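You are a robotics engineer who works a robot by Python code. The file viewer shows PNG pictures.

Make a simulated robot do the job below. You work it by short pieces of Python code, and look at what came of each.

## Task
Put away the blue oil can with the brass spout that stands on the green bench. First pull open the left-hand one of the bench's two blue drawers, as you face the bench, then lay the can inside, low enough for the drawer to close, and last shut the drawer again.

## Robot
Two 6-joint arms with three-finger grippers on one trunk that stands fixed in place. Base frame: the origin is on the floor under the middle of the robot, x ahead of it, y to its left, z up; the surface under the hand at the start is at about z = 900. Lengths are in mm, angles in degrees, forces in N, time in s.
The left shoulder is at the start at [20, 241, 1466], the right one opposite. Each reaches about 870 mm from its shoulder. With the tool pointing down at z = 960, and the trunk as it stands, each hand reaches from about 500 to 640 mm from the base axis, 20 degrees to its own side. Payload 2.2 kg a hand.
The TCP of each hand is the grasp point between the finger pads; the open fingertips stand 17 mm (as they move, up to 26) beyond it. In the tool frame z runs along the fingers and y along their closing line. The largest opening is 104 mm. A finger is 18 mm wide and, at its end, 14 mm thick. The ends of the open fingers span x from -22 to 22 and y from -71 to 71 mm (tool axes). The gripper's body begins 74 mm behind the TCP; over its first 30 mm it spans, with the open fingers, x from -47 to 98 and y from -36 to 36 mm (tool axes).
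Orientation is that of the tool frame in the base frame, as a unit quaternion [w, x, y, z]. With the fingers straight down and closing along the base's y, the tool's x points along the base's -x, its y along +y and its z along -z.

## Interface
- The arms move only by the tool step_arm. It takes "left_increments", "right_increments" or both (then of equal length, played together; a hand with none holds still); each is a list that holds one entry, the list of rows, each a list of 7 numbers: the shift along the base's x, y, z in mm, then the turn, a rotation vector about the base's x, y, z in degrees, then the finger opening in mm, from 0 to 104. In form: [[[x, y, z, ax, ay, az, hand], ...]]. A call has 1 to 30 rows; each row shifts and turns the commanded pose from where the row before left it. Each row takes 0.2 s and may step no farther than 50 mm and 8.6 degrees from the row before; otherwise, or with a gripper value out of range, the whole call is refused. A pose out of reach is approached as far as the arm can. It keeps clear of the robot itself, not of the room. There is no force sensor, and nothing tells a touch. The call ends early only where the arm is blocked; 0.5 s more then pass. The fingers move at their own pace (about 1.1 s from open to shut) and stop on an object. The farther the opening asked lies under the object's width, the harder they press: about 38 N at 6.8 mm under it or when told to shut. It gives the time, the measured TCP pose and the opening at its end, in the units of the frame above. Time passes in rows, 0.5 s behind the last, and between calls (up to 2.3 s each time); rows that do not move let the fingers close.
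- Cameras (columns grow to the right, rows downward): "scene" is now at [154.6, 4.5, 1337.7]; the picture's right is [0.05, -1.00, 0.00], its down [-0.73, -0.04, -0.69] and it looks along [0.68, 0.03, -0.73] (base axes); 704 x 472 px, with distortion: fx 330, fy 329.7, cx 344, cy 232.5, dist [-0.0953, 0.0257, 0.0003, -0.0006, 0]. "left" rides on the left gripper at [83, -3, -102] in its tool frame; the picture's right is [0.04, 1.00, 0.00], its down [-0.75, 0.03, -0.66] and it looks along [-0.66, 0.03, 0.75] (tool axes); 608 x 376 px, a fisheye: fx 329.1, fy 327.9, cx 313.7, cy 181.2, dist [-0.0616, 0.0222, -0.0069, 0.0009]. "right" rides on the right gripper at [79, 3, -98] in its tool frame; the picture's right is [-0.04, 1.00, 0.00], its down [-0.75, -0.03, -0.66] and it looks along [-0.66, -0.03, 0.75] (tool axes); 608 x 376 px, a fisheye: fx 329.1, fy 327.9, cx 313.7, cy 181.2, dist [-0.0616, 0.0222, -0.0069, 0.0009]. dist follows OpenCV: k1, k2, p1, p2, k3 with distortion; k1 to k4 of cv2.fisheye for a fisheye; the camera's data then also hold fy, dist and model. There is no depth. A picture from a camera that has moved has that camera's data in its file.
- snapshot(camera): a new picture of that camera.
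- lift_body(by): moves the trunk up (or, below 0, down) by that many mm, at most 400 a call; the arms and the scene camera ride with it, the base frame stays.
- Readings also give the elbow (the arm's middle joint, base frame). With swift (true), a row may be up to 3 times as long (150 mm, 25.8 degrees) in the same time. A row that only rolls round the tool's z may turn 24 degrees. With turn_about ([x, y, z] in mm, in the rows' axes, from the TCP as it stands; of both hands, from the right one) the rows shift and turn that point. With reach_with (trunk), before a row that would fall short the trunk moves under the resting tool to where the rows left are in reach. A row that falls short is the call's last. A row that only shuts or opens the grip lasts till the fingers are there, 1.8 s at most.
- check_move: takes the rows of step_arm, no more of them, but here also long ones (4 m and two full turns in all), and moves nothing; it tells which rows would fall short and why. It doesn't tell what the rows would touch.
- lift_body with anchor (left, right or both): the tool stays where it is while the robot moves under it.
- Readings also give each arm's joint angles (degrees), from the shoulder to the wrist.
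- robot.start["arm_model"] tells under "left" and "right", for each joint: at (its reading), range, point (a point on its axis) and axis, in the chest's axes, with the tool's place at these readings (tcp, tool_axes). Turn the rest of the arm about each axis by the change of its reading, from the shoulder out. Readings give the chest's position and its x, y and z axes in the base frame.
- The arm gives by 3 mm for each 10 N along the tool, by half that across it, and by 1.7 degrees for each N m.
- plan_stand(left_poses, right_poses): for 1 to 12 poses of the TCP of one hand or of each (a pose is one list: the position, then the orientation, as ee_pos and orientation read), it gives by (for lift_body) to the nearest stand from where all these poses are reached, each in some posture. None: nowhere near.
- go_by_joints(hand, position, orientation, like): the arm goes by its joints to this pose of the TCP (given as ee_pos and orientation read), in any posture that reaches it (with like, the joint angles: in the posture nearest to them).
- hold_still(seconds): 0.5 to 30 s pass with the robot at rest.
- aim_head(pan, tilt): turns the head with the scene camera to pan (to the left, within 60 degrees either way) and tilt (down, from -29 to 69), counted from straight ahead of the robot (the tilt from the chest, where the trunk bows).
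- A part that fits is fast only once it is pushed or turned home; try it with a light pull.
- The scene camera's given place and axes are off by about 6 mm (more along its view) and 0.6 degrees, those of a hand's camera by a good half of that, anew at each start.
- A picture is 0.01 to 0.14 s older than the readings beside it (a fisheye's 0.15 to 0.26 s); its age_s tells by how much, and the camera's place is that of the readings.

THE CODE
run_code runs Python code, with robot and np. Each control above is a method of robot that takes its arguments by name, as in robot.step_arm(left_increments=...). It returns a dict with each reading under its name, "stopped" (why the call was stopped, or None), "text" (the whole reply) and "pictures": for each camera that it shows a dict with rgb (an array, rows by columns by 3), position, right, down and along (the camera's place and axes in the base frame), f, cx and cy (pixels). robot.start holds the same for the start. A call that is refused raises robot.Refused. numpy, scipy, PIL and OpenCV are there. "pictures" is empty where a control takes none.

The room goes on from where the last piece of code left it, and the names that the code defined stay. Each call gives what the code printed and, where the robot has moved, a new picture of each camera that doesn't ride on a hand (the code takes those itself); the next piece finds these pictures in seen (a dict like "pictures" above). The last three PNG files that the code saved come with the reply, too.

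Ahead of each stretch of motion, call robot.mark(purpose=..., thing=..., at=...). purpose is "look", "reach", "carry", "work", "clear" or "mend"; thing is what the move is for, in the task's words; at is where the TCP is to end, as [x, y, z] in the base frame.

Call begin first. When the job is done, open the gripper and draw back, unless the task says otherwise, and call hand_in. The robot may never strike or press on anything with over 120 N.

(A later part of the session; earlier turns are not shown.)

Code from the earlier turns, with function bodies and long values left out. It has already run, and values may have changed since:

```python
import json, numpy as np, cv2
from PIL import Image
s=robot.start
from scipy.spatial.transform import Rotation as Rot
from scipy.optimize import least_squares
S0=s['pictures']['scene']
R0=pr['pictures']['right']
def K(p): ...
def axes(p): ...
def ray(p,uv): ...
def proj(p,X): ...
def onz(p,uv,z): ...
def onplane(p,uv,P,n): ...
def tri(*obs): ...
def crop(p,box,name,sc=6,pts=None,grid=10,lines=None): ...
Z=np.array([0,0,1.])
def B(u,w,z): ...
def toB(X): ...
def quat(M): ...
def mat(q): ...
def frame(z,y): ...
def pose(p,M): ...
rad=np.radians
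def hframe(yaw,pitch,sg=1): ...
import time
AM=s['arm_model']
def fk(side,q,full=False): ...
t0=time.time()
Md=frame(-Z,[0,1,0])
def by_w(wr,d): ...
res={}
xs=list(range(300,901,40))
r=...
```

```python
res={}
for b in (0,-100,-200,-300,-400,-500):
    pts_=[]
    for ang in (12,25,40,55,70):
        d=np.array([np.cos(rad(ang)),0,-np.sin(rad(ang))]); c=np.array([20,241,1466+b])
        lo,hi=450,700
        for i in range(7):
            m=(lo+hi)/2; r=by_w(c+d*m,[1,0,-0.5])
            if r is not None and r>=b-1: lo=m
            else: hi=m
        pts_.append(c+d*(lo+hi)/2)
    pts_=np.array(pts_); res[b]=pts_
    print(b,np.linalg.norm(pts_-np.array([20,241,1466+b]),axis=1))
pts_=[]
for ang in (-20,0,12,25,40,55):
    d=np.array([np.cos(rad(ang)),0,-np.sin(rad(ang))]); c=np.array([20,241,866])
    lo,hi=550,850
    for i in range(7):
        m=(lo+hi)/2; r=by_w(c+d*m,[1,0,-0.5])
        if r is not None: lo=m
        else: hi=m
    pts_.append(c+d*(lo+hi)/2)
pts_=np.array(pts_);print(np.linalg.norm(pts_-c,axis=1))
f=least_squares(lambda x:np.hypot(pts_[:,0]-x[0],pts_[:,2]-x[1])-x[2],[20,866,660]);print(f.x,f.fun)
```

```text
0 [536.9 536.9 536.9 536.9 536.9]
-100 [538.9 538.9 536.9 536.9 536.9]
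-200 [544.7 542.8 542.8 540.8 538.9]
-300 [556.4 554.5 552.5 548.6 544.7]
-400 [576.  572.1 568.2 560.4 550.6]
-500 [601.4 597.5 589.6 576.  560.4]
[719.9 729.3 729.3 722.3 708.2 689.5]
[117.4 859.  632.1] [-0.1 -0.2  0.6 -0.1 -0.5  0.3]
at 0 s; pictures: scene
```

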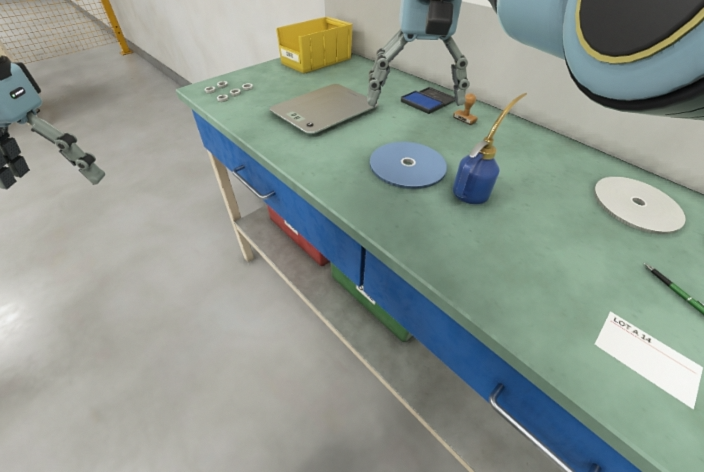

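```python
def dline(p,uv,A,d):
    o,r=ray(p,uv); n=np.cross(r,d); n/=np.linalg.norm(n); return (o-A)@n
# side silhouettes
sS=[(458.5,166),(455.3,176),(452.6,187),(498.2,173),(493.5,185),(488.5,197)]
sR=[(152,88.5),(158,82),(165,74.5),(211,109),(205,120),(199.5,131)]
def f(x):
    A=np.array([x[0],x[1],900]); return [abs(dline(S0,uv,A,Z))-x[2] for uv in sS]+[abs(dline(R0,uv,A,Z))-x[3] for uv in sR]
r=least_squares(f,[697,-229,35,35]); print(r.x,r.fun,toB([r.x[0],r.x[1],900]))
# base circle on z=900
for p,uvs in((S0,[(466,202),(474,203.3),(482,202.6),(486.5,200.3),(453,190.5)]),(R0,[(170,70.3),(177,67),(184,66.3),(208,77),(213,87),(214.7,96)])):
    q=np.array([onz(p,uv,902) for uv in uvs]); print(toB(q))
    rr=least_squares(lambda x:np.hypot(q[:,0]-x[0],q[:,1]-x[1])-x[2],[697,-229,35]); print(rr.x,toB([rr.x[0],rr.x[1],0]))
# arm thickness
el=np.array(s['right_elbow'])
for uv in [(565,70),(580,97),(620,110),(660,112),(700,118)]:
    o,d=ray(S0,uv); print('elbow r',np.linalg.norm(np.cross(el-o,d)))
wr=np.array([625.9,-72,1143.7+212])
for uv in [(500,30),(530,48),(560,57)]:
    print('forearm r',dline(S0,uv,el,(wr-el)/np.linalg.norm(wr-el)))
# known fingertips, to check the scene camera
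print(proj(S0,[[625.9,-72+59,1143.7-17],[625.9,-72-59,1143.7-17]]))
crop(S0,(350,0,490,120),'a.png',7,pts=[[625.9+dx,-72+dy,1143.7-17] for dx,dy in[(-22,52),(22,52),(-22,66),(22,66),(-9,-52),(9,-52),(-9,-66),(9,-66)]])
```

```text
[ 708.  -238.6   38.9   39.7] [-0.   0.5 -0.5 -0.   0.2 -0.1 -0.1 -0.   0.1 -0.  -0.1  0.1] [331.9 669.3 900. ]
[[314.3 620.5 902. ]
 [301.  629.5 902. ]
 [291.1 643.9 902. ]
 [288.7 657.3 902. ]
 [353.3 631.  902. ]]
[ 694.7 -233.5   37.3] [326.1 656.3   0. ]
[[298.4 638.  902. ]
 [303.7 628.9 902. ]
 [310.5 622.8 902. ]
 [342.2 616.2 902. ]
 [354.5 623.2 902. ]
 [362.9 631.8 902. ]]
[ 695.7 -225.8   36.4] [332.3 651.6   0. ]
elbow r 60.48955714768831
elbow r 60.97430955166724
elbow r 54.409743539294716
elbow r 49.50296779388497
elbow r 51.07232718738474
forearm r -62.14914284381471
forearm r -58.84534914842244
forearm r -52.630083544444126
[[372.1  97.8]
 [452.4 100.9]]
at 0 s; pictures: a.png
```

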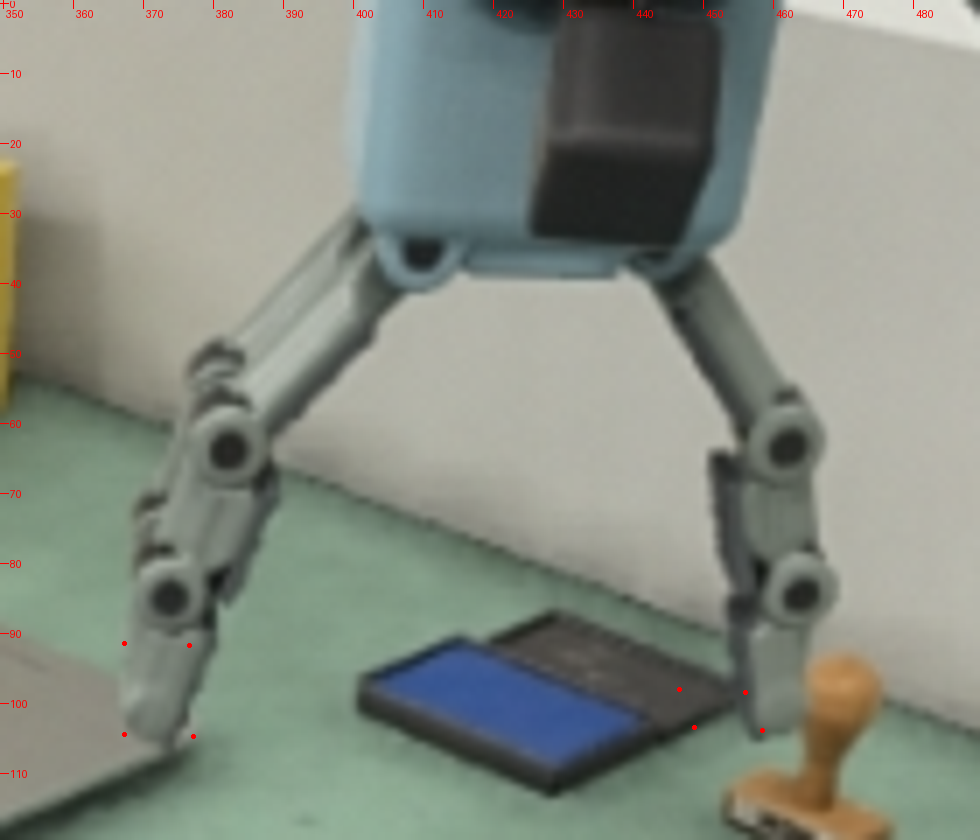

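```python
Tr=np.array(s['right_ee_pos']); Mr=mat(s['right_orientation'])
def tool(p): return Tr+np.array(p)@Mr.T
for nm,o in (('single tip',[(S0,(460.5,104)),(R0,(170,139))]),('pair tip',[(S0,(371.5,105)),(R0,(450,105))]),('single joint1',[(S0,(463.8,85.3)),(R0,(152.5,176.5))]),('single joint2',[(S0,(461.8,63)),(R0,(149,229))]),('pair j1',[(S0,(373.7,85.5)),(R0,(469.5,140))]),('pair j2',[(S0,(382,64)),(R0,(474.5,193))])):
    X,e=tri(*o); print(nm,(X-Tr)@Mr,e)
pp=[tool([x,y,z]) for z in (17,0,-20) for x,y in[(-22,52),(22,52),(22,66),(-9,-52),(9,-52),(9,-66)]]
crop(R0,(120,80,510,320),'a.png',3,pts=pp,grid=20)
```

```text
single tip [  4.9 -68.1  20.3] [2.6, 2.6]
pair tip [19.1 60.4 18.7] [0.5, 0.5]
single joint1 [  4.1 -66.7  -6.8] [2.7, 2.7]
single joint2 [  4.8 -56.5 -36.7] [3.2, 3.2]
pair j1 [19.6 58.4 -9.5] [0.1, 0.1]
pair j2 [ 20.4  48.8 -38.4] [0.8, 0.8]
at 0 s; pictures: a.png
```

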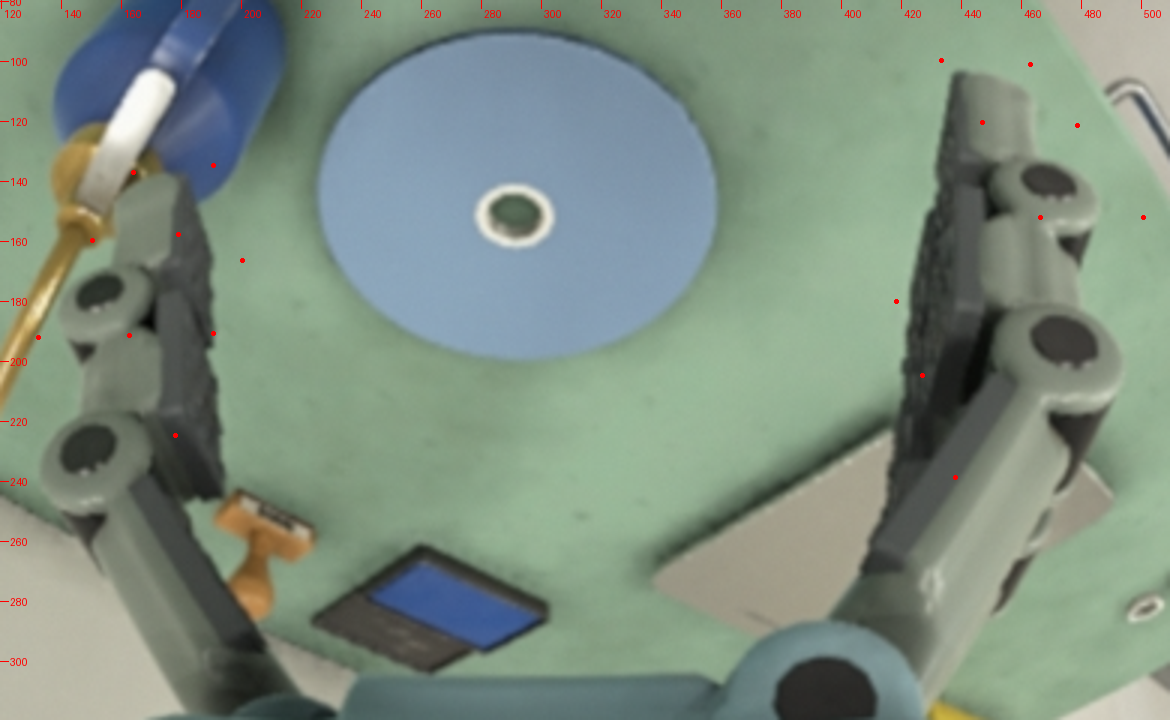

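```python
for side,sg in(('right',1),('left',-1)):
    for e in (2,10,20,40,60,90,120):
        q=[60,-23,0,e,0,0,0]; t,M,pp=fk(side,q,True); print(side,e,pp[5],end=' | ')
    print()
# right hand into the drawer's nearest corner?
for (u,w) in((470,340),(500,320)):
  for lam in (0,15,30,45):
    z=np.array([0,np.sin(rad(lam)),-np.cos(rad(lam))])
    print(u,w,lam,robot.plan_stand(right_poses=[pose(B(u,w,750),frame(z,[1,0,0]))])['by'],end='; ')
print()
# left hand to the can?
for yaw in (-90,-70,-50):
  for pit in (0,20,40):
    z=np.array([np.cos(rad(yaw))*np.cos(rad(pit)),np.sin(rad(yaw))*np.cos(rad(pit)),-np.sin(rad(pit))])
    print(yaw,pit,robot.plan_stand(left_poses=[pose([697,-229,945],frame(z,np.cross(z,Z)))])['by'],end='; ')
print()
for nm,uv,z in(('scale',(269,109),915),('scale',(312,133),915),('scale',(376,106),915),('scale',(335,83),915),('disc',(369.5,160),908),('disc',(410,186),908),('stamp',(465,120),900),('white',(638,202),908),('pen',(644,264),903),('card',(595,344),900),('card',(610,312),900),('back',(560,133),900),('back',(700,193),900)):
    print(nm,toB(onz(S0,uv,z)))
```

```text
right 2 [ 551.8   16.9 -294.1] | right 10 [ 573.7   16.7 -255.5] | right 20 [ 593.7   13.1 -203.9] | right 40 [607.4  -4.8 -95.6] | right 60 [585.  -35.1   8.3] | right 90 [490.8 -95.5 129.2] | right 120 [ 347.6 -159.   180.4] | 
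left 2 [ 551.9  -17.2 -294. ] | left 10 [ 573.8  -17.1 -255.4] | left 20 [ 593.8  -13.5 -203.8] | left 40 [607.5   4.4 -95.6] | left 60 [585.   34.6   8.3] | left 90 [490.8  94.9 129.2] | left 120 [347.6 158.4 180.4] | 
470 340 0 None; 470 340 15 None; 470 340 30 None; 470 340 45 None; 500 320 0 None; 500 320 15 None; 500 320 30 None; 500 320 45 None; 
-90 0 None; -90 20 None; -90 40 None; -70 0 None; -70 20 None; -70 40 None; -50 0 None; -50 20 None; -50 40 None; 
scale [899.6 535.5 915. ]
scale [713.4 542.1 915. ]
scale [710.5 768.6 915. ]
scale [910.6 789.4 915. ]
disc [541.3 571.9 908. ]
disc [418.9 567.9 908. ]
stamp [511.3 920.5 900. ]
white [ 61.1 898.6 908. ]
pen [  2.3 724.  903. ]
card [  9.8 503.5 900. ]
card [ 12.6 576.5 900. ]
back [ 299.7 1069.   900. ]
back [ -32.8 1065.7  900. ]
at 0 s; pictures: scene
```

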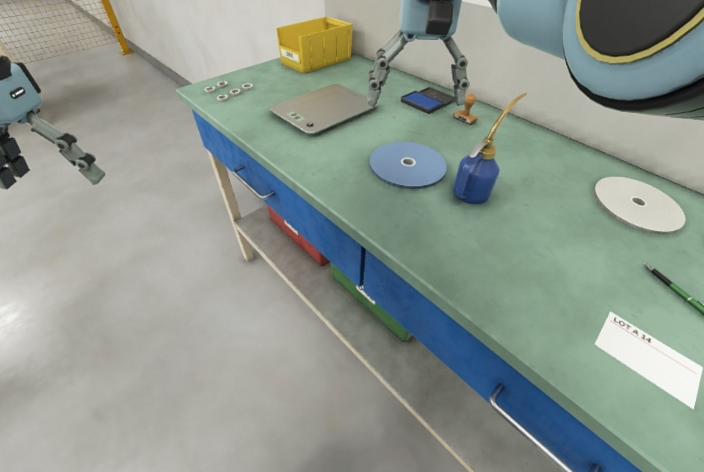

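```python
from scipy.spatial.transform import Slerp
from scipy.interpolate import CubicSpline, PchipInterpolator
def chest_of(b):
    dx=np.interp(-b,[0,100,200,300,400,500,600],[0,2,7,20,40,66,98]); bow=np.interp(-b,[0,100,200,300,400,500,600],[0,.4,1.5,4,8,13,20])
    return np.array([0.6+dx,1.6,1466.1+b]),Rot.from_euler('y',bow,degrees=True).as_matrix()
IDX=[0,1,3,4,5,6]
def ik(side,p,M,ch,q0):
    c,Rc=ch; pt=Rc.T@(np.array(p)-c); Mt=Rc.T@M
    rg=np.array(AM[side]['range'])[IDX]
    def f(x):
        q=np.zeros(7);q[IDX]=x; t,Mm=fk(side,q)
        return np.r_[t-pt,300*Rot.from_matrix(Mm@Mt.T).as_rotvec()]
    x0=np.clip(np.array(q0,float)[IDX],rg[:,0]+.01,rg[:,1]-.01)
    r=least_squares(f,x0,bounds=(rg[:,0],rg[:,1]),xtol=1e-6,ftol=1e-6,max_nfev=60)
    q=np.zeros(7);q[IDX]=r.x; return q,np.linalg.norm(r.fun)
def boxd(Pb,lo,hi):
    d=np.maximum(np.maximum(lo-Pb,Pb-hi),0); return np.linalg.norm(d,axis=-1)
def clear(side,q,ch,opening=0):
    c,Rc=ch; t,M,pp=fk(side,q,True); pp=pp@Rc.T+c; t=Rc@t+c; M=Rc@M
    a=np.linspace(0,1,10)[:,None]
    pts=np.vstack([pp[1]+(pp[3]-pp[1])*a,pp[3]+(pp[5]-pp[3])*a,pp[5]+M[:,2]*70*a]); r=np.r_[[62]*10,np.linspace(62,52,10),[50]*10]
    pb=toB(pts)
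    d1=(boxd(pb,np.array([-520,404,700]),np.array([1280,1070,900]))-r).min()
    d2=(boxd(pb,np.array([405,417-opening,700]),np.array([1217,417,860]))-r).min()
    return round(d1),round(d2),pp[3],np.linalg.norm(pp[5]-pp[1])
def gframe(az,th,camup):
    z=np.array([np.cos(rad(az))*np.cos(rad(th)),np.sin(rad(az))*np.cos(rad(th)),-np.sin(rad(th))])
    left=np.array([-np.sin(rad(az)),np.cos(rad(az)),0]); return frame(z,-left if camup else left)
def show(nm,side,p,M,b,q0,op=0):
    ch=chest_of(b); q,e=ik(side,p,M,ch,q0); c=clear(side,q,ch,op)
    print('%-14s b=%d err=%.1f'%(nm,b,e),q[IDX],'bench',c[0],'drawer',c[1],'elbow',c[2],'d=%.0f'%c[3]); return q
qL0=s['left_joint angles']; qR0=s['right_joint angles']
for b in (-200,-250,-300):
  for th in (45,55):
    q=show('R pick %d'%th,'right',B(331,647,945),gframe(45,th,0),b,qR0)
    for (x,y) in ((640,-20),(620,-60)):
      for az in (75,90):
        show('R set %d %d %d'%(x,y,az),'right',[x-8,y,945],gframe(az,th,0),b,q,280)
print()
for b in (-200,-250,-300):
  for th in (15,25):
    for (x,y) in ((640,-20),(620,-60)):
      for az in (75,90):
        show('L pick %d %d %d %d'%(th,x,y,az),'left',[x-8,y,945],gframe(az-180,th,1),b,[60,0,0,40,-80,-90,-90],280)
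```

```text
R pick 45      b=-200 err=0.0 [ 43.2  10.2  64.5  41.6 -76.2 -48.7] bench 72 drawer 293 elbow [ 274.4 -300.5 1033.9] d=591
R set 640 -20 75 b=-200 err=0.0 [ 44.5  -8.3  62.5  35.6 -88.3 -65.6] bench 92 drawer 166 elbow [ 280.9 -190.1 1038.4] d=596
R set 640 -20 90 b=-200 err=0.0 [ 53.8  -6.8  45.4  40.6 -92.2 -81. ] bench 96 drawer 173 elbow [ 315.3 -199.1 1081.7] d=633
R set 620 -60 75 b=-200 err=0.0 [ 40.1  -4.2  70.9  39.3 -92.7 -64.8] bench 72 drawer 188 elbow [ 264.5 -214.7 1017.6] d=573
R set 620 -60 90 b=-200 err=0.0 [ 48.1  -3.1  56.6  43.3 -98.  -79.4] bench 95 drawer 192 elbow [ 296.7 -221.  1052.4] d=610
R pick 55      b=-200 err=0.0 [ 48.    7.6  60.5  31.3 -83.3 -46.5] bench 92 drawer 293 elbow [ 294.8 -285.3 1053.9] d=601
R set 640 -20 75 b=-200 err=0.0 [ 47.6 -11.2  60.6  24.4 -92.7 -63.5] bench 110 drawer 173 elbow [ 290.7 -173.  1054.5] d=601
R set 640 -20 90 b=-200 err=0.0 [ 55.2  -9.7  46.6  29.  -94.9 -78.4] bench 112 drawer 178 elbow [ 317.5 -182.1 1090. ] d=630
R set 620 -60 75 b=-200 err=0.0 [ 42.9  -7.4  69.9  27.5 -97.9 -63.5] bench 87 drawer 190 elbow [ 275.1 -195.4 1030.9] d=576
R set 620 -60 90 b=-200 err=0.0 [  49.3   -6.2   58.4   31.4 -101.4  -77.8] bench 104 drawer 193 elbow [ 300.  -202.6 1059.1] d=606
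R pick 45      b=-250 err=0.0 [ 45.8  10.9  71.3  41.2 -82.7 -43.6] bench 28 drawer 293 elbow [ 285.9 -304.8  990.2] d=572
R set 640 -20 75 b=-250 err=0.0 [ 47.   -8.9  69.4  35.3 -94.7 -60.5] bench 53 drawer 166 elbow [ 292.  -186.6  994.1] d=577
R set 640 -20 90 b=-250 err=0.0 [ 55.   -7.3  54.6  40.9 -99.  -74.8] bench 75 drawer 173 elbow [ 321.3 -196.4 1031.1] d=615
R set 620 -60 75 b=-250 err=0.0 [ 43.2  -4.5  77.2  39.5 -98.9 -59.4] bench 32 drawer 188 elbow [ 278.5 -212.8  974.8] d=554
R set 620 -60 90 b=-250 err=0.0 [  50.2   -3.4   64.2   44.3 -104.1  -73.3] bench 49 drawer 192 elbow [ 306.5 -219.7 1006.2] d=592
R pick 55      b=-250 err=0.0 [ 50.8   8.1  67.   31.4 -90.3 -42.6] bench 49 drawer 293 elbow [ 306.7 -288.1 1011.2] d=584
R set 640 -20 75 b=-250 err=0.0 [ 50.4 -11.9  67.   24.3 -99.7 -59.7] bench 70 drawer 173 elbow [ 302.3 -168.9 1012. ] d=584
R set 640 -20 90 b=-250 err=0.0 [  56.9  -10.3   54.8   29.3 -102.2  -73.7] bench 88 drawer 178 elbow [ 325.1 -178.7 1042.6] d=614
R set 620 -60 75 b=-250 err=0.0 [  46.3   -7.9   75.6   27.9 -104.6  -59.4] bench 48 drawer 190 elbow [ 289.7 -192.5  990.1] d=559
R set 620 -60 90 b=-250 err=0.0 [  51.9   -6.6   65.    32.3 -108.1  -73.1] bench 61 drawer 193 elbow [ 311.4 -200.3 1015.7] d=589
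R pick 45      b=-300 err=0.0 [ 49.7  11.5  76.2  41.3 -88.7 -39.2] bench -10 drawer 293 elbow [ 301.9 -308.5  952. ] d=557
R set 640 -20 75 b=-300 err=0.0 [  50.8   -9.4   74.4   35.6 -100.5  -55.7] bench 17 drawer 166 elbow [ 307.6 -183.6  955.6] d=563
R set 640 -20 90 b=-300 err=0.0 [  57.9   -7.7   60.8   41.8 -104.6  -69.2] bench 33 drawer 173 elbow [ 332.7 -194.2  989.3] d=600
R set 620 -60 75 b=-300 err=0.0 [  47.3   -4.8   81.8   40.4 -104.5  -54.3] bench -4 drawer 188 elbow [ 296.8 -211.2  937.2] d=539
R set 620 -60 90 b=-300 err=0.0 [  53.7   -3.5   69.5   45.9 -109.3  -67.5] bench 8 drawer 192 elbow [ 320.8 -218.6  966.7] d=577
R pick 55      b=-300 err=0.0 [ 54.9   8.5  71.4  31.8 -96.7 -39.3] bench 12 drawer 293 elbow [ 322.5 -290.4  974.4] d=572
R set 640 -20 75 b=-300 err=0.0 [  54.5  -12.5   71.4   24.8 -105.9  -55.9] bench 36 drawer 173 elbow [ 317.8 -165.6  975.3] d=572
R set 640 -20 90 b=-300 err=0.0 [  60.3  -10.7   60.1   30.3 -108.4  -69.4] bench 49 drawer 178 elbow [ 337.4 -176.  1003.3] d=602
R set 620 -60 75 b=-300 err=0.0 [  50.7   -8.3   79.7   28.8 -110.7  -55.3] bench 13 drawer 190 elbow [ 308.1 -190.1  954.5] d=546
R set 620 -60 90 b=-300 err=0.0 [  55.9   -6.9   69.6   33.8 -113.9  -68.5] bench 23 drawer 193 elbow [ 326.7 -198.4  978.6] d=577

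L pick 15 640 -20 75 b=-200 err=40.7 [ 64.4  -5.2  10.5  70.  -90.2  71.5] bench 58 drawer 88 elbow [ 345.1  211.4 1137.3] d=663
L pick 15 640 -20 90 b=-200 err=0.5 [ 62.6  -5.   10.5  74.7 -80.5  73.6] bench 41 drawer 72 elbow [ 341.2  212.6 1127.7] d=663
L pick 15 620 -60 75 b=-200 err=29.7 [ 63.7  -8.7  10.5  69.4 -88.1  72.1] bench 47 drawer 84 elbow [ 341.4  190.8 1134.7] d=663
L pick 15 620 -60 90 b=-200 err=0.0 [ 50.9  -9.   33.1  70.  -80.9  85.1] bench 36 drawer 72 elbow [ 304.4  189.  1068.6] d=650
L pick 25 640 -20 75 b=-200 err=29.3 [ 66.9  -6.4  10.5  60.7 -88.5  73.8] bench 70 drawer 106 elbow [ 349.9  204.4 1151.8] d=663
L pick 25 640 -20 90 b=-200 err=0.0 [ 55.2  -6.4  31.8  61.5 -83.2  88.4] bench 60 drawer 95 elbow [ 320.   204.2 1088.6] d=652
L pick 25 620 -60 75 b=-200 err=18.6 [ 66.3  -9.9  10.6  60.1 -86.3  75. ] bench 62 drawer 102 elbow [ 345.9  183.5 1149.5] d=663
L pick 25 620 -60 90 b=-200 err=0.0 [ 49.6 -10.6  41.6  57.7 -83.   93.6] bench 57 drawer 95 elbow [ 298.6  179.5 1063.4] d=639
L pick 15 640 -20 75 b=-250 err=21.7 [ 69.3  -5.4  10.6  70.8 -93.4  75.1] bench 44 drawer 79 elbow [ 359.2  210.5 1107.8] d=663
L pick 15 640 -20 90 b=-250 err=18.2 [ 72.   -5.1   2.   75.5 -82.3  73.1] bench 30 drawer 65 elbow [ 364.   212.2 1122.8] d=661
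L pick 15 620 -60 75 b=-250 err=10.3 [ 68.7  -8.9  10.5  70.2 -91.1  75.7] bench 36 drawer 75 elbow [ 355.6  189.2 1105.5] d=663
L pick 15 620 -60 90 b=-250 err=29.6 [ 71.4  -8.8   2.   75.2 -79.8  73.5] bench 21 drawer 61 elbow [ 360.5  190.2 1120.3] d=661
L pick 25 640 -20 75 b=-250 err=11.9 [ 72.   -6.5  10.5  61.5 -92.   77.3] bench 60 drawer 99 elbow [ 363.2  203.5 1123.5] d=663
L pick 25 640 -20 90 b=-250 err=26.1 [ 75.   -6.2   2.   65.2 -80.6  78.3] bench 48 drawer 87 elbow [ 367.8  205.2 1140.7] d=661
L pick 25 620 -60 75 b=-250 err=1.1 [ 71.5 -10.2  10.5  60.8 -89.8  78.6] bench 55 drawer 95 elbow [ 359.4  181.9 1121.6] d=663
L pick 25 620 -60 90 b=-250 err=37.1 [ 74.5 -10.    2.   64.8 -78.2  79.5] bench 44 drawer 84 elbow [ 364.1  182.9 1138.9] d=661
L pick 15 640 -20 75 b=-300 err=5.1 [ 74.5  -5.5  10.5  71.7 -96.2  78.9] bench 35 drawer 73 elbow [ 372.2  209.4 1080. ] d=663
L pick 15 640 -20 90 b=-300 err=35.7 [ 77.5  -5.2   2.   75.2 -85.2  77.3] bench 23 drawer 62 elbow [ 376.3  211.5 1097.1] d=661
L pick 15 620 -60 75 b=-300 err=4.9 [ 78.2  -9.2   2.   71.6 -92.3  75.4] bench 30 drawer 70 elbow [ 374.3  187.7 1102.2] d=661
L pick 15 620 -60 90 b=-300 err=47.3 [ 77.   -9.    2.   75.  -82.7  77.8] bench 18 drawer 58 elbow [ 373.   188.8 1095.1] d=661
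L pick 25 640 -20 75 b=-300 err=1.3 [ 81.5  -6.7   2.   62.5 -93.1  77.1] bench 55 drawer 95 elbow [ 379.4  202.5 1121.2] d=661
L pick 25 640 -20 90 b=-300 err=41.6 [ 80.7  -6.4   2.   64.9 -84.   82.4] bench 46 drawer 86 elbow [ 378.9  204.3 1116.3] d=661
L pick 25 620 -60 75 b=-300 err=12.3 [ 81.1 -10.4   2.   62.3 -90.8  78.5] bench 52 drawer 92 elbow [ 375.9  180.5 1119.8] d=661
L pick 25 620 -60 90 b=-300 err=52.7 [ 80.3 -10.3   2.   64.5 -81.6  83.8] bench 44 drawer 84 elbow [ 375.3  181.4 1115. ] d=661
at 0 s; pictures: none, as the robot has not moved
```

```python
for b in (-200,-230,-260):
  for th in (20,30):
    for (x,y,az) in ((625,-20,90),(630,0,90),(610,-30,90)):
        q=show('L pick %d %d %d %d'%(th,x,y,az),'left',[x-8,y,945],gframe(az-180,th,1),b,[55,0,0,60,65,-90,90],280)
qpick=q
def layframe(aaz,th):
    a=np.array([np.cos(rad(aaz)),np.sin(rad(aaz)),0]); z=-Z*np.cos(rad(th))-a*np.sin(rad(th)); x=a*np.cos(rad(th))-Z*np.sin(rad(th))
    return np.array([x,np.cross(z,x),z]).T
print()
for b in (-200,-230,-260):
  for th in (20,30):
    for (u,w,aaz) in ((600,235,-135),(680,235,-135),(600,260,-180),(660,260,-180)):
        show('L lay %d %d %d %d'%(th,u,w,aaz),'left',B(u,w,750),layframe(aaz,th),b,[45,0,0,60,0,-90,45],280)
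print()
for b in (-370,-400):
  for yaw,pit in ((20,12),(25,12),(25,18)):
    for w in (300,374,94):
        show('handle %d %d %d'%(yaw,pit,w),'left',B(790,w,785),hframe(yaw,pit,-1),b,[55,10,0,50,60,-30,30],max(0,374-w) if w<200 else 0)
```

```text
L pick 20 625 -20 90 b=-200 err=0.0 [ 50.1  -5.9  38.5  66.2 -84.7  89. ] bench 55 drawer 84 elbow [ 303.2  207.  1063. ] d=643
L pick 20 630 0 90 b=-200 err=0.0 [ 51.4  -4.   36.3  67.6 -85.7  87.6] bench 61 drawer 84 elbow [ 308.4  218.5 1068.6] d=646
L pick 20 610 -30 90 b=-200 err=0.0 [ 45.7  -7.2  46.5  64.7 -85.6  92.5] bench 57 drawer 84 elbow [ 286.2  199.5 1043. ] d=631
L pick 30 625 -20 90 b=-200 err=0.0 [ 49.6  -7.7  45.2  54.6 -87.1  95.8] bench 73 drawer 106 elbow [ 300.6  196.6 1061.6] d=633
L pick 30 630 0 90 b=-200 err=0.0 [ 50.6  -5.7  43.7  56.1 -87.9  94.6] bench 77 drawer 106 elbow [ 305.   208.5 1065.2] d=635
L pick 30 610 -30 90 b=-200 err=0.0 [ 45.8  -9.1  51.9  53.1 -88.4  98.5] bench 74 drawer 106 elbow [ 285.7  188.4 1044.8] d=620
L pick 20 625 -20 90 b=-230 err=0.0 [ 48.9  -6.3  47.6  65.4 -87.5  95.6] bench 55 drawer 84 elbow [ 299.8  205.1 1023.5] d=629
L pick 20 630 0 90 b=-230 err=0.0 [ 49.9  -4.2  45.9  67.  -88.5  94.4] bench 61 drawer 84 elbow [ 304.4  217.2 1027.6] d=632
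L pick 20 610 -30 90 b=-230 err=0.0 [ 45.2  -7.6  54.1  64.  -88.3  98.3] bench 57 drawer 84 elbow [ 285.1  197.2 1007.5] d=616
L pick 30 625 -20 90 b=-230 err=0.0 [ 49.5  -8.1  52.2  54.1 -90.6 100.9] bench 73 drawer 106 elbow [ 301.1  194.4 1027.3] d=620
L pick 30 630 0 90 b=-230 err=0.0 [ 50.3  -6.   51.   55.8 -91.3  99.9] bench 77 drawer 106 elbow [ 305.3  206.9 1030.3] d=622
L pick 30 610 -30 90 b=-230 err=0.0 [ 46.2  -9.5  58.1  52.7 -91.8 103.2] bench 74 drawer 104 elbow [ 287.6  185.8 1013. ] d=607
L pick 20 625 -20 90 b=-260 err=0.0 [ 48.9  -6.6  54.4  65.  -90.  101.1] bench 55 drawer 77 elbow [300.8 203.3 990. ] d=615
L pick 20 630 0 90 b=-260 err=0.0 [ 49.8  -4.4  52.9  66.8 -90.8 100.2] bench 61 drawer 81 elbow [305.1 216.  993.4] d=618
L pick 20 610 -30 90 b=-260 err=0.0 [ 45.6  -8.   60.1  63.6 -90.7 103.5] bench 57 drawer 68 elbow [287.5 195.  976. ] d=602
L pick 30 625 -20 90 b=-260 err=0.0 [ 50.2  -8.4  57.8  54.  -93.6 105.5] bench 73 drawer 89 elbow [304.6 192.3 997.1] d=607
L pick 30 630 0 90 b=-260 err=0.0 [ 51.   -6.2  56.6  55.8 -94.3 104.5] bench 77 drawer 90 elbow [308.7 205.4 999.6] d=610
L pick 30 610 -30 90 b=-260 err=0.0 [ 47.2 -10.   63.1  52.6 -94.8 107.5] bench 74 drawer 82 elbow [292.2 183.2 984.2] d=595

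L lay 20 600 235 -135 b=-200 err=0.0 [ 31.1  -3.9  59.6 -18.3 -75.9  48.9] bench 119 drawer -26 elbow [222.9 219.4 983.4] d=603
L lay 20 680 235 -135 b=-200 err=0.0 [ 47.    1.9  32.1 -13.8 -63.6  48.5] bench 119 drawer -26 elbow [ 293.   253.9 1047.1] d=651
L lay 20 600 260 -180 b=-200 err=0.0 [ 30.2  -0.2  61.3  -0.2 -70.    0.1] bench 128 drawer -26 elbow [218.7 241.1 979.6] d=599
L lay 20 660 260 -180 b=-200 err=0.0 [ 41.    3.9  42.8   4.1 -62.5  -3.2] bench 128 drawer -26 elbow [ 268.4  265.7 1021.1] d=637
L lay 30 600 235 -135 b=-200 err=0.0 [ 26.7  -6.7  63.4 -29.4 -69.4  52.5] bench 119 drawer -37 elbow [199.9 202.7 970.5] d=594
L lay 30 680 235 -135 b=-200 err=0.0 [ 40.   -0.3  41.9 -24.3 -60.6  53.5] bench 119 drawer -37 elbow [ 264.7  240.9 1016.4] d=638
L lay 30 600 260 -180 b=-200 err=0.0 [ 23.7  -0.3  68.6  -0.3 -60.8   0.1] bench 144 drawer -37 elbow [184.8 241.  959.6] d=580
L lay 30 660 260 -180 b=-200 err=0.0 [ 32.9   4.2  53.8   5.1 -55.4  -3. ] bench 144 drawer -37 elbow [231.6 267.5 989.7] d=616
L lay 20 600 235 -135 b=-230 err=0.0 [ 30.7  -4.1  66.9 -18.2 -81.7  47. ] bench 119 drawer -26 elbow [221.1 217.8 949.4] d=584
L lay 20 680 235 -135 b=-230 err=0.0 [ 43.9   2.   44.8 -12.8 -72.2  46.3] bench 119 drawer -26 elbow [281.5 254.7 999.5] d=634
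L lay 20 600 260 -180 b=-230 err=0.0 [ 29.9  -0.3  68.4  -0.2 -76.1   0.1] bench 128 drawer -26 elbow [217.3 241.  945.9] d=580
L lay 20 660 260 -180 b=-230 err=0.0 [ 39.3   4.1  52.6   4.2 -69.8  -2.7] bench 128 drawer -26 elbow [261.7 267.2 981. ] d=619
L lay 30 600 235 -135 b=-230 err=0.0 [ 26.3  -7.2  70.6 -29.  -74.7  49.5] bench 119 drawer -37 elbow [197.6 199.8 937.1] d=574
L lay 30 680 235 -135 b=-230 err=0.0 [ 38.   -0.3  52.2 -22.8 -67.5  50.1] bench 119 drawer -37 elbow [256.4 240.8 975.1] d=620
L lay 30 600 260 -180 b=-230 err=0.0 [ 23.5  -0.3  75.4  -0.3 -66.7   0.1] bench 144 drawer -37 elbow [183.9 240.9 926.9] d=560
L lay 30 660 260 -180 b=-230 err=0.0 [ 32.    4.4  62.1   5.1 -61.9  -2.4] bench 144 drawer -37 elbow [227.1 269.2 953.7] d=597
L lay 20 600 235 -135 b=-260 err=0.0 [ 31.   -4.4  73.1 -18.3 -87.2  45.3] bench 119 drawer -26 elbow [222.6 216.1 917.7] d=567
L lay 20 680 235 -135 b=-260 err=0.0 [ 42.8   2.1  53.5 -12.3 -78.9  44.7] bench 119 drawer -26 elbow [277.8 255.4 961.4] d=617
L lay 20 600 260 -180 b=-260 err=0.0 [ 30.3  -0.3  74.5  -0.3 -81.8   0.1] bench 128 drawer -26 elbow [219.3 240.9 914.3] d=562
L lay 20 660 260 -180 b=-260 err=0.0 [ 38.9   4.4  60.1   4.4 -76.1  -2.2] bench 128 drawer -26 elbow [260.1 268.8 946. ] d=602
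L lay 30 600 235 -135 b=-260 err=0.0 [ 26.5  -7.7  76.8 -28.9 -79.7  46.7] bench 119 drawer -37 elbow [198.7 196.7 905.8] d=555
L lay 30 680 235 -135 b=-260 err=0.0 [ 37.4  -0.3  60.1 -22.  -73.5  47.5] bench 119 drawer -37 elbow [253.8 240.7 939.4] d=602
L lay 30 600 260 -180 b=-260 err=0.0 [ 24.   -0.3  81.4  -0.3 -72.3   0. ] bench 144 drawer -37 elbow [186.1 240.8 895.8] d=541
L lay 30 660 260 -180 b=-260 err=0.0 [ 31.9   4.7  68.9   5.1 -67.8  -1.8] bench 144 drawer -37 elbow [226.7 271.  920.6] d=579

handle 20 12 300 b=-370 err=0.0 [ 44.3  19.8  51.1  85.9 -39.   11.4] bench 185 drawer 198 elbow [274.7 358.8 856.5] d=622
handle 20 12 374 b=-370 err=0.0 [ 57.7  12.7  29.6  89.6 -35.7  -2.6] bench 111 drawer 124 elbow [333.  318.  906.7] d=654
handle 20 12 94 b=-370 err=0.0 [ 19.   44.7  70.2 117.1 -39.7   7.1] bench 391 drawer 124 elbow [135.3 484.2 862.4] d=575
handle 25 12 300 b=-370 err=0.0 [ 41.6  18.7  56.3  79.  -33.4  18.2] bench 180 drawer 193 elbow [264.5 352.8 844.7] d=611
handle 25 12 374 b=-370 err=0.0 [ 53.5  11.5  37.8  82.1 -29.7   5.9] bench 106 drawer 119 elbow [319.5 311.3 885.7] d=644
handle 25 12 94 b=-370 err=0.0 [ 16.   44.8  75.  113.6 -32.   11.4] bench 386 drawer 119 elbow [123.1 484.7 858.9] d=561
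handle 25 18 300 b=-370 err=0.0 [ 42.7  18.8  58.4  65.9 -37.7  27.8] bench 177 drawer 190 elbow [269.  353.5 848.9] d=606
handle 25 18 374 b=-370 err=0.0 [ 54.1  11.5  40.6  65.6 -32.7  19. ] bench 103 drawer 116 elbow [321.8 311.2 888.6] d=640
handle 25 18 94 b=-370 err=0.0 [ 16.9  46.1  77.3  99.9 -34.5  22.7] bench 383 drawer 116 elbow [125.7 489.8 865.1] d=554
handle 20 12 300 b=-400 err=0.0 [ 43.8  21.1  59.1  79.7 -40.1  21.3] bench 185 drawer 198 elbow [271.8 366.2 821.9] d=604
handle 20 12 374 b=-400 err=0.0 [ 54.7  13.5  42.9  78.4 -36.8  12.9] bench 111 drawer 124 elbow [323.5 322.8 856.9] d=637
handle 20 12 94 b=-400 err=0.0 [ 18.   48.6  76.  116.7 -37.4  13. ] bench 391 drawer 124 elbow [129.3 500.2 845.8] d=558
handle 25 12 300 b=-400 err=0.0 [ 41.5  20.   63.6  71.7 -35.2  28.6] bench 180 drawer 193 elbow [263.2 360.  811.6] d=593
handle 25 12 374 b=-400 err=0.0 [ 51.8  12.3  48.5  70.2 -31.7  20.8] bench 106 drawer 119 elbow [314.  315.6 842.8] d=627
handle 25 12 94 b=-400 err=0.0 [ 15.2  48.9  80.6 111.9 -29.9  18.3] bench 386 drawer 119 elbow [118.2 501.4 843.9] d=543
handle 25 18 300 b=-400 err=0.0 [ 42.9  20.1  65.1  60.8 -40.6  35.9] bench 177 drawer 190 elbow [269.5 360.3 816.9] d=589
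handle 25 18 374 b=-400 err=0.0 [ 53.   12.2  50.1  57.2 -36.3  30.2] bench 103 drawer 116 elbow [318.8 315.2 848.4] d=624
handle 25 18 94 b=-400 err=0.0 [ 16.4  50.2  82.5  98.5 -33.3  29.5] bench 383 drawer 116 elbow [122.  506.2 850.7] d=537
at 0 s; pictures: none, as the robot has not moved
```

```python
MRg=gframe(45,50,0)
for (u,w,z) in ((290,630,1130),(290,620,1160),(290,600,1170),(310,630,1150),(300,610,1140)):
    for b in (0,-220,-400):
        q=show('hover %d %d %d'%(u,w,z),'right',B(u,w,z),MRg,b,[60,0,0,60,30,-80,-40])
print(toB(s['right_ee_pos']),toB(s['left_ee_pos']))
ML=hframe(20,12,-1)
print(ML, toB(ML.T))
for (u,w,z) in ((740,230,1210),(740,230,1150),(720,180,1200)):
    q=show('Lpre','left',B(u,w,z),ML,0,[55,10,0,50,60,-30,30])
    q=show('Lpre','left',B(u,w,z-400),ML,-400,[55,10,0,50,60,-30,30])
print(Rot.from_matrix(ML@mat(s['left_orientation']).T).as_rotvec(degrees=True),Rot.from_matrix(MRg@mat(s['right_orientation']).T).as_rotvec(degrees=True))
```

```text
hover 290 630 1130 b=0 err=0.0 [ 36.9  11.9  72.   39.4 -81.6 -46. ] bench 254 drawer 431 elbow [ 246.2 -310.7 1216.3] d=570
hover 290 630 1130 b=-220 err=0.0 [  56.7   13.6   82.8   41.2 -106.   -31. ] bench 116 drawer 400 elbow [ 319.5 -320.4 1078. ] d=536
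hover 290 630 1130 b=-400 err=31.8 [  83.3   13.8   76.4   44.6 -115.   -24.3] bench 47 drawer 334 elbow [ 389.9 -321.7 1008.8] d=557
hover 290 620 1160 b=0 err=0.0 [ 37.2  11.7  77.3  38.8 -85.9 -42.4] bench 255 drawer 451 elbow [ 247.4 -309.6 1217.1] d=554
hover 290 620 1160 b=-220 err=0.0 [  59.5   12.8   84.2   41.  -109.4  -28.7] bench 130 drawer 399 elbow [ 328.3 -315.9 1091.8] d=531
hover 290 620 1160 b=-400 err=42.3 [  87.4   12.7   73.4   44.  -115.   -23.7] bench 70 drawer 336 elbow [ 394.5 -315.2 1032.3] d=566
hover 290 600 1170 b=0 err=0.0 [ 35.3  10.6  82.9  37.6 -88.5 -39.7] bench 247 drawer 452 elbow [ 239.9 -302.8 1208.7] d=535
hover 290 600 1170 b=-220 err=0.0 [  59.1   11.4   88.3   40.6 -112.1  -25.9] bench 127 drawer 391 elbow [ 328.6 -307.7 1088.6] d=516
hover 290 600 1170 b=-400 err=53.5 [  86.6   12.    77.    45.4 -115.   -20.8] bench 65 drawer 331 elbow [ 394.9 -311.  1027.1] d=555
hover 310 630 1150 b=0 err=0.0 [ 40.4  10.   70.1  37.2 -82.8 -45. ] bench 267 drawer 439 elbow [ 262.1 -299.1 1228.5] d=575
hover 310 630 1150 b=-220 err=0.0 [  60.9   11.    78.7   38.3 -106.3  -31.4] bench 136 drawer 392 elbow [ 333.8 -305.2 1097.9] d=549
hover 310 630 1150 b=-400 err=25.7 [  89.4   10.4   68.3   39.7 -115.   -26.3] bench 82 drawer 330 elbow [ 398.  -302.  1043.5] d=581
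hover 300 610 1140 b=0 err=0.0 [ 35.9   9.7  76.2  37.  -83.6 -43.3] bench 249 drawer 427 elbow [ 242.9 -297.9 1210.1] d=557
hover 300 610 1140 b=-220 err=0.0 [  56.9   11.    85.6   39.2 -108.   -28.9] bench 115 drawer 387 elbow [ 322.7 -305.2 1076.9] d=526
hover 300 610 1140 b=-400 err=39.2 [  83.8   11.5   77.6   43.6 -115.   -22.4] bench 49 drawer 322 elbow [ 393.3 -308.  1010.7] d=553
[ 391.7  493.5 1143.7] [ 628.3   37.1 1102.9]
[[-0.4 -0.2  0.9]
 [-0.9  0.2 -0.4]
 [-0.1 -1.  -0.2]] [[-0.9  0.3 -0.1]
 [ 0.  -0.2 -1. ]
 [ 0.3  0.9 -0.2]]
Lpre           b=0 err=0.0 [ 27.2  26.8  74.7  77.2 -40.6  33.2] bench 406 drawer 445 elbow [ 187.1  397.4 1207.9] d=562
Lpre           b=-400 err=0.0 [ 27.4  30.9  85.2  76.8 -38.6  39.9] bench 255 drawer 268 elbow [186.2 419.1 796.2] d=527
Lpre           b=0 err=0.0 [ 26.3  24.3  65.9  86.3 -38.1  18.6] bench 364 drawer 401 elbow [ 186.2  383.7 1199.6] d=587
Lpre           b=-400 err=0.0 [ 26.1  27.7  77.2  85.3 -36.   25.3] bench 255 drawer 268 elbow [183.1 402.  784.2] d=554
Lpre           b=0 err=0.0 [ 17.5  33.7  83.5  83.6 -37.3  34.8] bench 434 drawer 471 elbow [ 134.9  432.8 1203.1] d=533
Lpre           b=-400 err=0.0 [ 17.2  39.1  92.5  85.2 -32.8  39.7] bench 305 drawer 318 elbow [132.5 459.1 805.8] d=501
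[-66.7 -46.1  50.5] [ 15.8 -37.8  43.2]
at 0 s; pictures: none, as the robot has not moved
```

```python
st={'last':s}
cmd={sd:[np.array(s[sd+'_ee_pos'],float),mat(s[sd+'_orientation']),104.] for sd in('left','right')}
def meas(sd): r=st['last']; return np.array(r[sd+'_ee_pos'],float),mat(r[sd+'_orientation'])
def chest():
    r=st['last']; return np.array(r['chest position'],float),np.array(r['chest axes'],float).T
def curve(ps,rr):
    "polyline with rounded corners; gives dense points and their waypoint parameter"
    ps=[np.array(p,float) for p in ps]; out=[ps[0]];par=[0.]
    def seg(p,t):
        p0,t0=out[-1],par[-1]
        for a in np.linspace(0,1,41)[1:]: out.append(p0+(p-p0)*a);par.append(t0+(t-t0)*a)
    for i in range(1,len(ps)-1):
        l0=np.linalg.norm(ps[i]-ps[i-1]);l1=np.linalg.norm(ps[i+1]-ps[i]); r=rr[i-1] if hasattr(rr,'__len__') else rr
        f0=min(.5,r/max(l0,1e-6));f1=min(.5,r/max(l1,1e-6))
        A=ps[i]+(ps[i-1]-ps[i])*f0;C=ps[i]+(ps[i+1]-ps[i])*f1
        seg(A,i-f0)
        for a in np.linspace(0,1,21)[1:]:
            out.append((1-a)**2*A+2*a*(1-a)*ps[i]+a*a*C);par.append((1-a)**2*(i-f0)+2*a*(1-a)*i+a*a*(i+f1))
    seg(ps[-1],len(ps)-1.)
    return np.array(out),np.array(par)
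def plan(sd,wps,v=42,om=7.5,rr=50,n=None,ramp=(2.,2.5)):
    W_=[cmd[sd]]+[list(w) for w in wps]
    for i in range(1,len(W_)):
        if W_[i][1] is None: W_[i][1]=W_[i-1][1]
        if W_[i][2] is None: W_[i][2]=W_[i-1][2]
    pts,par=curve([w[0] for w in W_],rr)
    sl=Slerp(range(len(W_)),Rot.from_matrix([w[1] for w in W_])); Rs=sl(np.clip(par,0,len(W_)-1))
    cost=np.r_[0,np.cumsum(np.maximum(np.linalg.norm(np.diff(pts,axis=0),axis=1)/v,np.degrees((Rs[1:]*Rs[:-1].inv()).magnitude())/om)+1e-7)]
    if n is None: n=int(np.ceil(cost[-1]+sum(ramp)/2))
    t=np.linspace(0,n,n*50+1); vel=np.minimum(1,np.minimum(t/ramp[0],(n-t)/ramp[1])); sc=np.r_[0,np.cumsum((vel[1:]+vel[:-1])/2)]; sc=sc[::50]/sc[-1]*cost[-1]
    out=[]
    for c in sc[1:]:
        pa=float(np.clip(np.interp(c,cost,par),0,len(W_)-1))
        out.append([np.array([np.interp(c,cost,pts[:,k]) for k in range(3)]),sl(pa).as_matrix(),float(np.interp(pa,range(len(W_)),[w[2] for w in W_]))])
    return out
def rows(sd,path):
    p,M,g=cmd[sd];out=[]
    for p2,M2,g2 in path:
        out.append([float(x) for x in np.r_[p2-p,Rot.from_matrix(M2@M.T).as_rotvec(degrees=True),g2]]);p,M=p2,M2
    return out
def sim(sd,path,opening=0,ch=None,q=None,every=2):
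    ch=ch or chest(); q=st['last'][sd+'_joint angles'] if q is None else q
    for i,(p,M,g) in enumerate(path):
        q,e=ik(sd,p,M,ch,q); c=clear(sd,q,ch,opening)
        if i%every==0 or i==len(path)-1 or e>1: print(sd,i,toB(p),'e=%.1f'%e,q[IDX],'bench',c[0],'drawer',c[1],'d=%.0f'%c[3],'g=%.0f'%g)
    return q
def report(r):
    st['last']=r; print('t',r['time'],'stopped',r['stopped'],'chest',r['chest position'],'bow %.1f'%np.degrees(np.arcsin(r['chest axes'][2][0])))
    for sd in('left','right'):
        p,M=meas(sd); print(sd,'B',toB(p),'err B',toB(p-cmd[sd][0]),'rot',Rot.from_matrix(M@cmd[sd][1].T).as_rotvec(degrees=True),'gap',r[sd+'_finger_gap'],'q',r[sd+'_joint angles'],'elbow B',toB(r[sd+'_elbow']))
def go(left=None,right=None,check=False):
    kw={}
    if left: kw['left_increments']=[rows('left',left)]
    if right: kw['right_increments']=[rows('right',right)]
    if check: print(robot.check_move(**kw)['text']); return
    r=robot.step_arm(**kw)
    if left: cmd['left']=list(left[-1])
    if right: cmd['right']=list(right[-1])
    report(r); return r
def snap(c):
    return robot.snapshot(camera=c)['pictures'][c]
def save(p,name,sc=2): 
    h,w=p['rgb'].shape[:2]; Image.fromarray(p['rgb']).resize((w*sc,h*sc),Image.LANCZOS).save(name)
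for th,az,wr in ((30,35,(610,-250,1280)),(30,35,(615,-220,1270)),(33,35,(620,-230,1270))):
    M=gframe(az,th,0); p=np.array(wr)+212.2*M[:,2]; print(p,toB(p))
    for b in (0,-220,-400): show('hover','right',p,M,b,[60,0,0,60,30,-80,-40])
MRh=gframe(35,30,0); pRh=np.array([615,-220,1275])+212.2*MRh[:,2]
pathL=plan('left',[(B(748,230,1215),ML,50)])
pathR=plan('right',[(pRh,MRh,104)],n=len(pathL))
sim('left',pathL);sim('right',pathR)
go(pathL,pathR,check=True)
```

```text
[ 760.5 -144.6 1173.9] [ 435.5  640.  1173.9]
hover          b=0 err=0.0 [ 47.2   1.   52.6  40.2 -52.6 -46.3] bench 295 drawer 394 elbow [ 292.6 -246.1 1255.8] d=619
hover          b=-220 err=0.0 [ 62.8   1.2  68.   31.9 -76.4 -27.8] bench 143 drawer 352 elbow [ 344.  -246.9 1105.2] d=582
hover          b=-400 err=0.0 [ 88.6   1.1  64.3  30.8 -90.4 -19.7] bench 76 drawer 285 elbow [ 403.3 -246.7 1038. ] d=591
[ 765.5 -114.6 1163.9] [ 460.3  622.3 1163.9]
hover          b=0 err=0.0 [ 48.5  -2.   48.5  38.1 -49.1 -46.7] bench 285 drawer 373 elbow [ 296.9 -228.  1261.7] d=627
hover          b=-220 err=0.0 [ 62.6  -2.3  66.2  28.7 -74.  -27.6] bench 142 drawer 337 elbow [ 343.4 -226.2 1104.2] d=586
hover          b=-400 err=0.0 [ 87.8  -2.2  63.8  27.8 -88.5 -19. ] bench 71 drawer 269 elbow [ 402.7 -226.5 1033. ] d=593
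[ 765.8 -127.9 1154.4] [ 451.   631.9 1154.4]
hover          b=0 err=0.0 [ 49.8  -1.   46.   37.1 -50.7 -46.5] bench 282 drawer 376 elbow [ 301.7 -234.1 1268.2] d=631
hover          b=-220 err=0.0 [ 63.5  -1.1  64.4  28.6 -76.1 -28.1] bench 147 drawer 342 elbow [ 345.6 -233.2 1108.7] d=591
hover          b=-400 err=0.0 [ 88.5  -1.1  62.1  27.8 -90.6 -20. ] bench 75 drawer 275 elbow [ 403.2 -233.3 1037. ] d=597
left 0 [ 630.6   40.9 1105.1] e=0.0 [  24.8   29.    90.6   30.6 -114.2    2. ] bench 455 drawer 493 d=508 g=103
left 2 [ 647.    67.4 1120.5] e=0.0 [  26.6   31.9   87.7   41.9 -106.4   10.5] bench 464 drawer 502 d=518 g=96
left 4 [ 665.8   97.6 1138.1] e=0.0 [ 27.6  34.2  84.8  52.3 -95.9  18. ] bench 469 drawer 507 d=529 g=87
left 6 [ 684.6  127.9 1155.7] e=0.0 [ 27.7  35.2  82.3  60.5 -84.2  23.8] bench 467 drawer 505 d=537 g=79
left 8 [ 703.4  158.1 1173.2] e=0.0 [ 27.5  34.7  80.   66.8 -71.8  28.3] bench 458 drawer 496 d=545 g=70
left 10 [ 722.2  188.4 1190.8] e=0.0 [ 27.5  32.6  77.6  71.7 -59.   31.4] bench 442 drawer 480 d=553 g=62
left 12 [ 740.5  217.9 1208. ] e=0.0 [ 28.2  28.9  74.6  75.8 -46.5  32.7] bench 420 drawer 459 d=562 g=53
left 14 [ 748.  230. 1215.] e=0.0 [ 28.8  27.   73.   77.7 -41.3  32.5] bench 410 drawer 449 d=567 g=50
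right 0 [ 393.   496.  1144.2] e=0.0 [  58.4  -16.2   43.1   -8.6 -101.    11.4] bench 336 drawer 384 d=636 g=104
right 2 [ 402.4  513.7 1147.7] e=0.0 [ 54.6 -15.2  50.6  -7.6 -96.5   5.3] bench 338 drawer 387 d=623 g=104
right 4 [ 413.2  533.9 1151.6] e=0.0 [ 51.3 -13.6  56.5  -4.3 -89.8  -1.4] bench 327 drawer 389 d=610 g=104
right 6 [ 424.   554.1 1155.6] e=0.0 [ 48.7 -11.4  60.    1.  -82.   -8.3] bench 313 drawer 388 d=602 g=104
right 8 [ 434.7  574.3 1159.5] e=0.0 [ 47.   -8.8  60.9   8.4 -73.  -16. ] bench 301 drawer 385 d=600 g=104
right 10 [ 445.5  594.6 1163.5] e=0.0 [ 46.5  -5.9  58.8  18.1 -63.2 -25.6] bench 295 drawer 382 d=605 g=104
right 12 [ 456.   614.3 1167.3] e=0.0 [ 47.5  -3.1  53.1  30.9 -53.6 -38.8] bench 296 drawer 379 d=618 g=104
right 14 [ 460.3  622.3 1168.9] e=0.0 [ 48.6  -2.   49.4  37.7 -49.8 -46. ] bench 290 drawer 377 d=625 g=104
every row is in reach
at 0 s; pictures: scene
```

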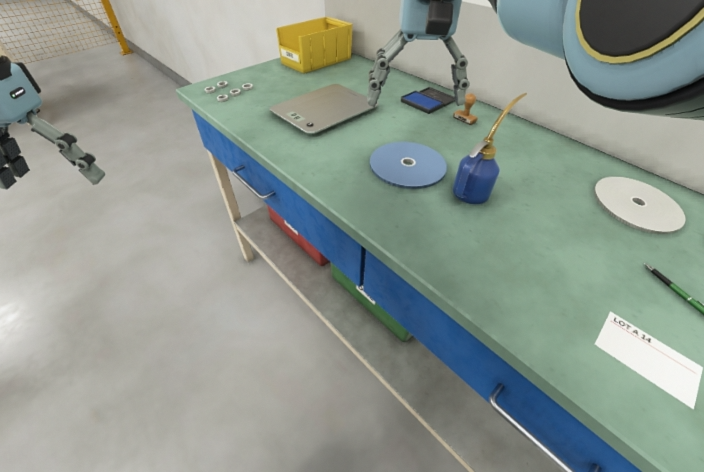

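```python
MRh=gframe(40,30,0); pRh=np.array([575,-305,1290])+212.2*MRh[:,2]; print(pRh,toB(pRh))
ok=True
for b in (0,-100,-220,-300,-400):
    q=show('hover','right',pRh,MRh,b,[60,0,0,60,30,-80,-40]); ok&=abs(q[5])<110 and clear('right',q,chest_of(b))[0]>50
pathR=plan('right',[(pRh,MRh,104)],n=len(pathL))
go(pathL,pathR,check=True)
if ok:
    robot.mark(purpose='reach',thing='left-hand blue drawer',at=[float(v) for v in pathL[-1][0]])
    r=go(pathL,pathR)
    L1=snap('left');R1=snap('right');save(L1,'a.png');save(R1,'b.png')
```

```text
[ 715.8 -186.9 1183.9] [ 374.   638.3 1183.9]
hover          b=0 err=0.0 [ 40.4   7.5  66.3  47.8 -62.7 -47.5] bench 265 drawer 423 elbow [ 263.6 -284.7 1226.9] d=586
hover          b=-100 err=0.0 [ 46.6   8.2  74.6  44.3 -73.1 -37.3] bench 191 drawer 423 elbow [ 288.1 -288.8 1153. ] d=562
hover          b=-220 err=0.0 [ 59.    8.5  78.1  42.6 -84.6 -28.6] bench 124 drawer 378 elbow [ 330.8 -290.8 1086.4] d=551
hover          b=-300 err=0.0 [ 69.8   8.5  77.4  42.1 -91.4 -24.1] bench 92 drawer 344 elbow [ 362.1 -290.4 1053.8] d=553
hover          b=-400 err=0.0 [ 86.4   8.1  73.2  41.6 -98.6 -19.8] bench 63 drawer 311 elbow [ 398.8 -288.  1025.5] d=567
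every row is in reach
t 4.0 stopped None chest [0.7, 1.3, 1466.1] bow 0.1
left B [ 747.1  230.7 1216.5] err B [-0.9  0.7  1.5] rot [ 0.2 -0.2  0. ] gap 50.5 q [28.6, 27.2, 0.0, 73.6, 77.5, -41.2, 33.0] elbow B [ 417.5 -145.8 1213.1]
right B [ 373.3  637.9 1185.7] err B [-0.7 -0.4  1.8] rot [ 0.2 -0.   0.2] gap 103.9 q [40.3, 7.6, 0.0, 67.0, 48.0, -63.1, -47.2] elbow B [ -19.7  388.3 1223.7]
at 4 s; pictures: scene, a.png, b.png
```

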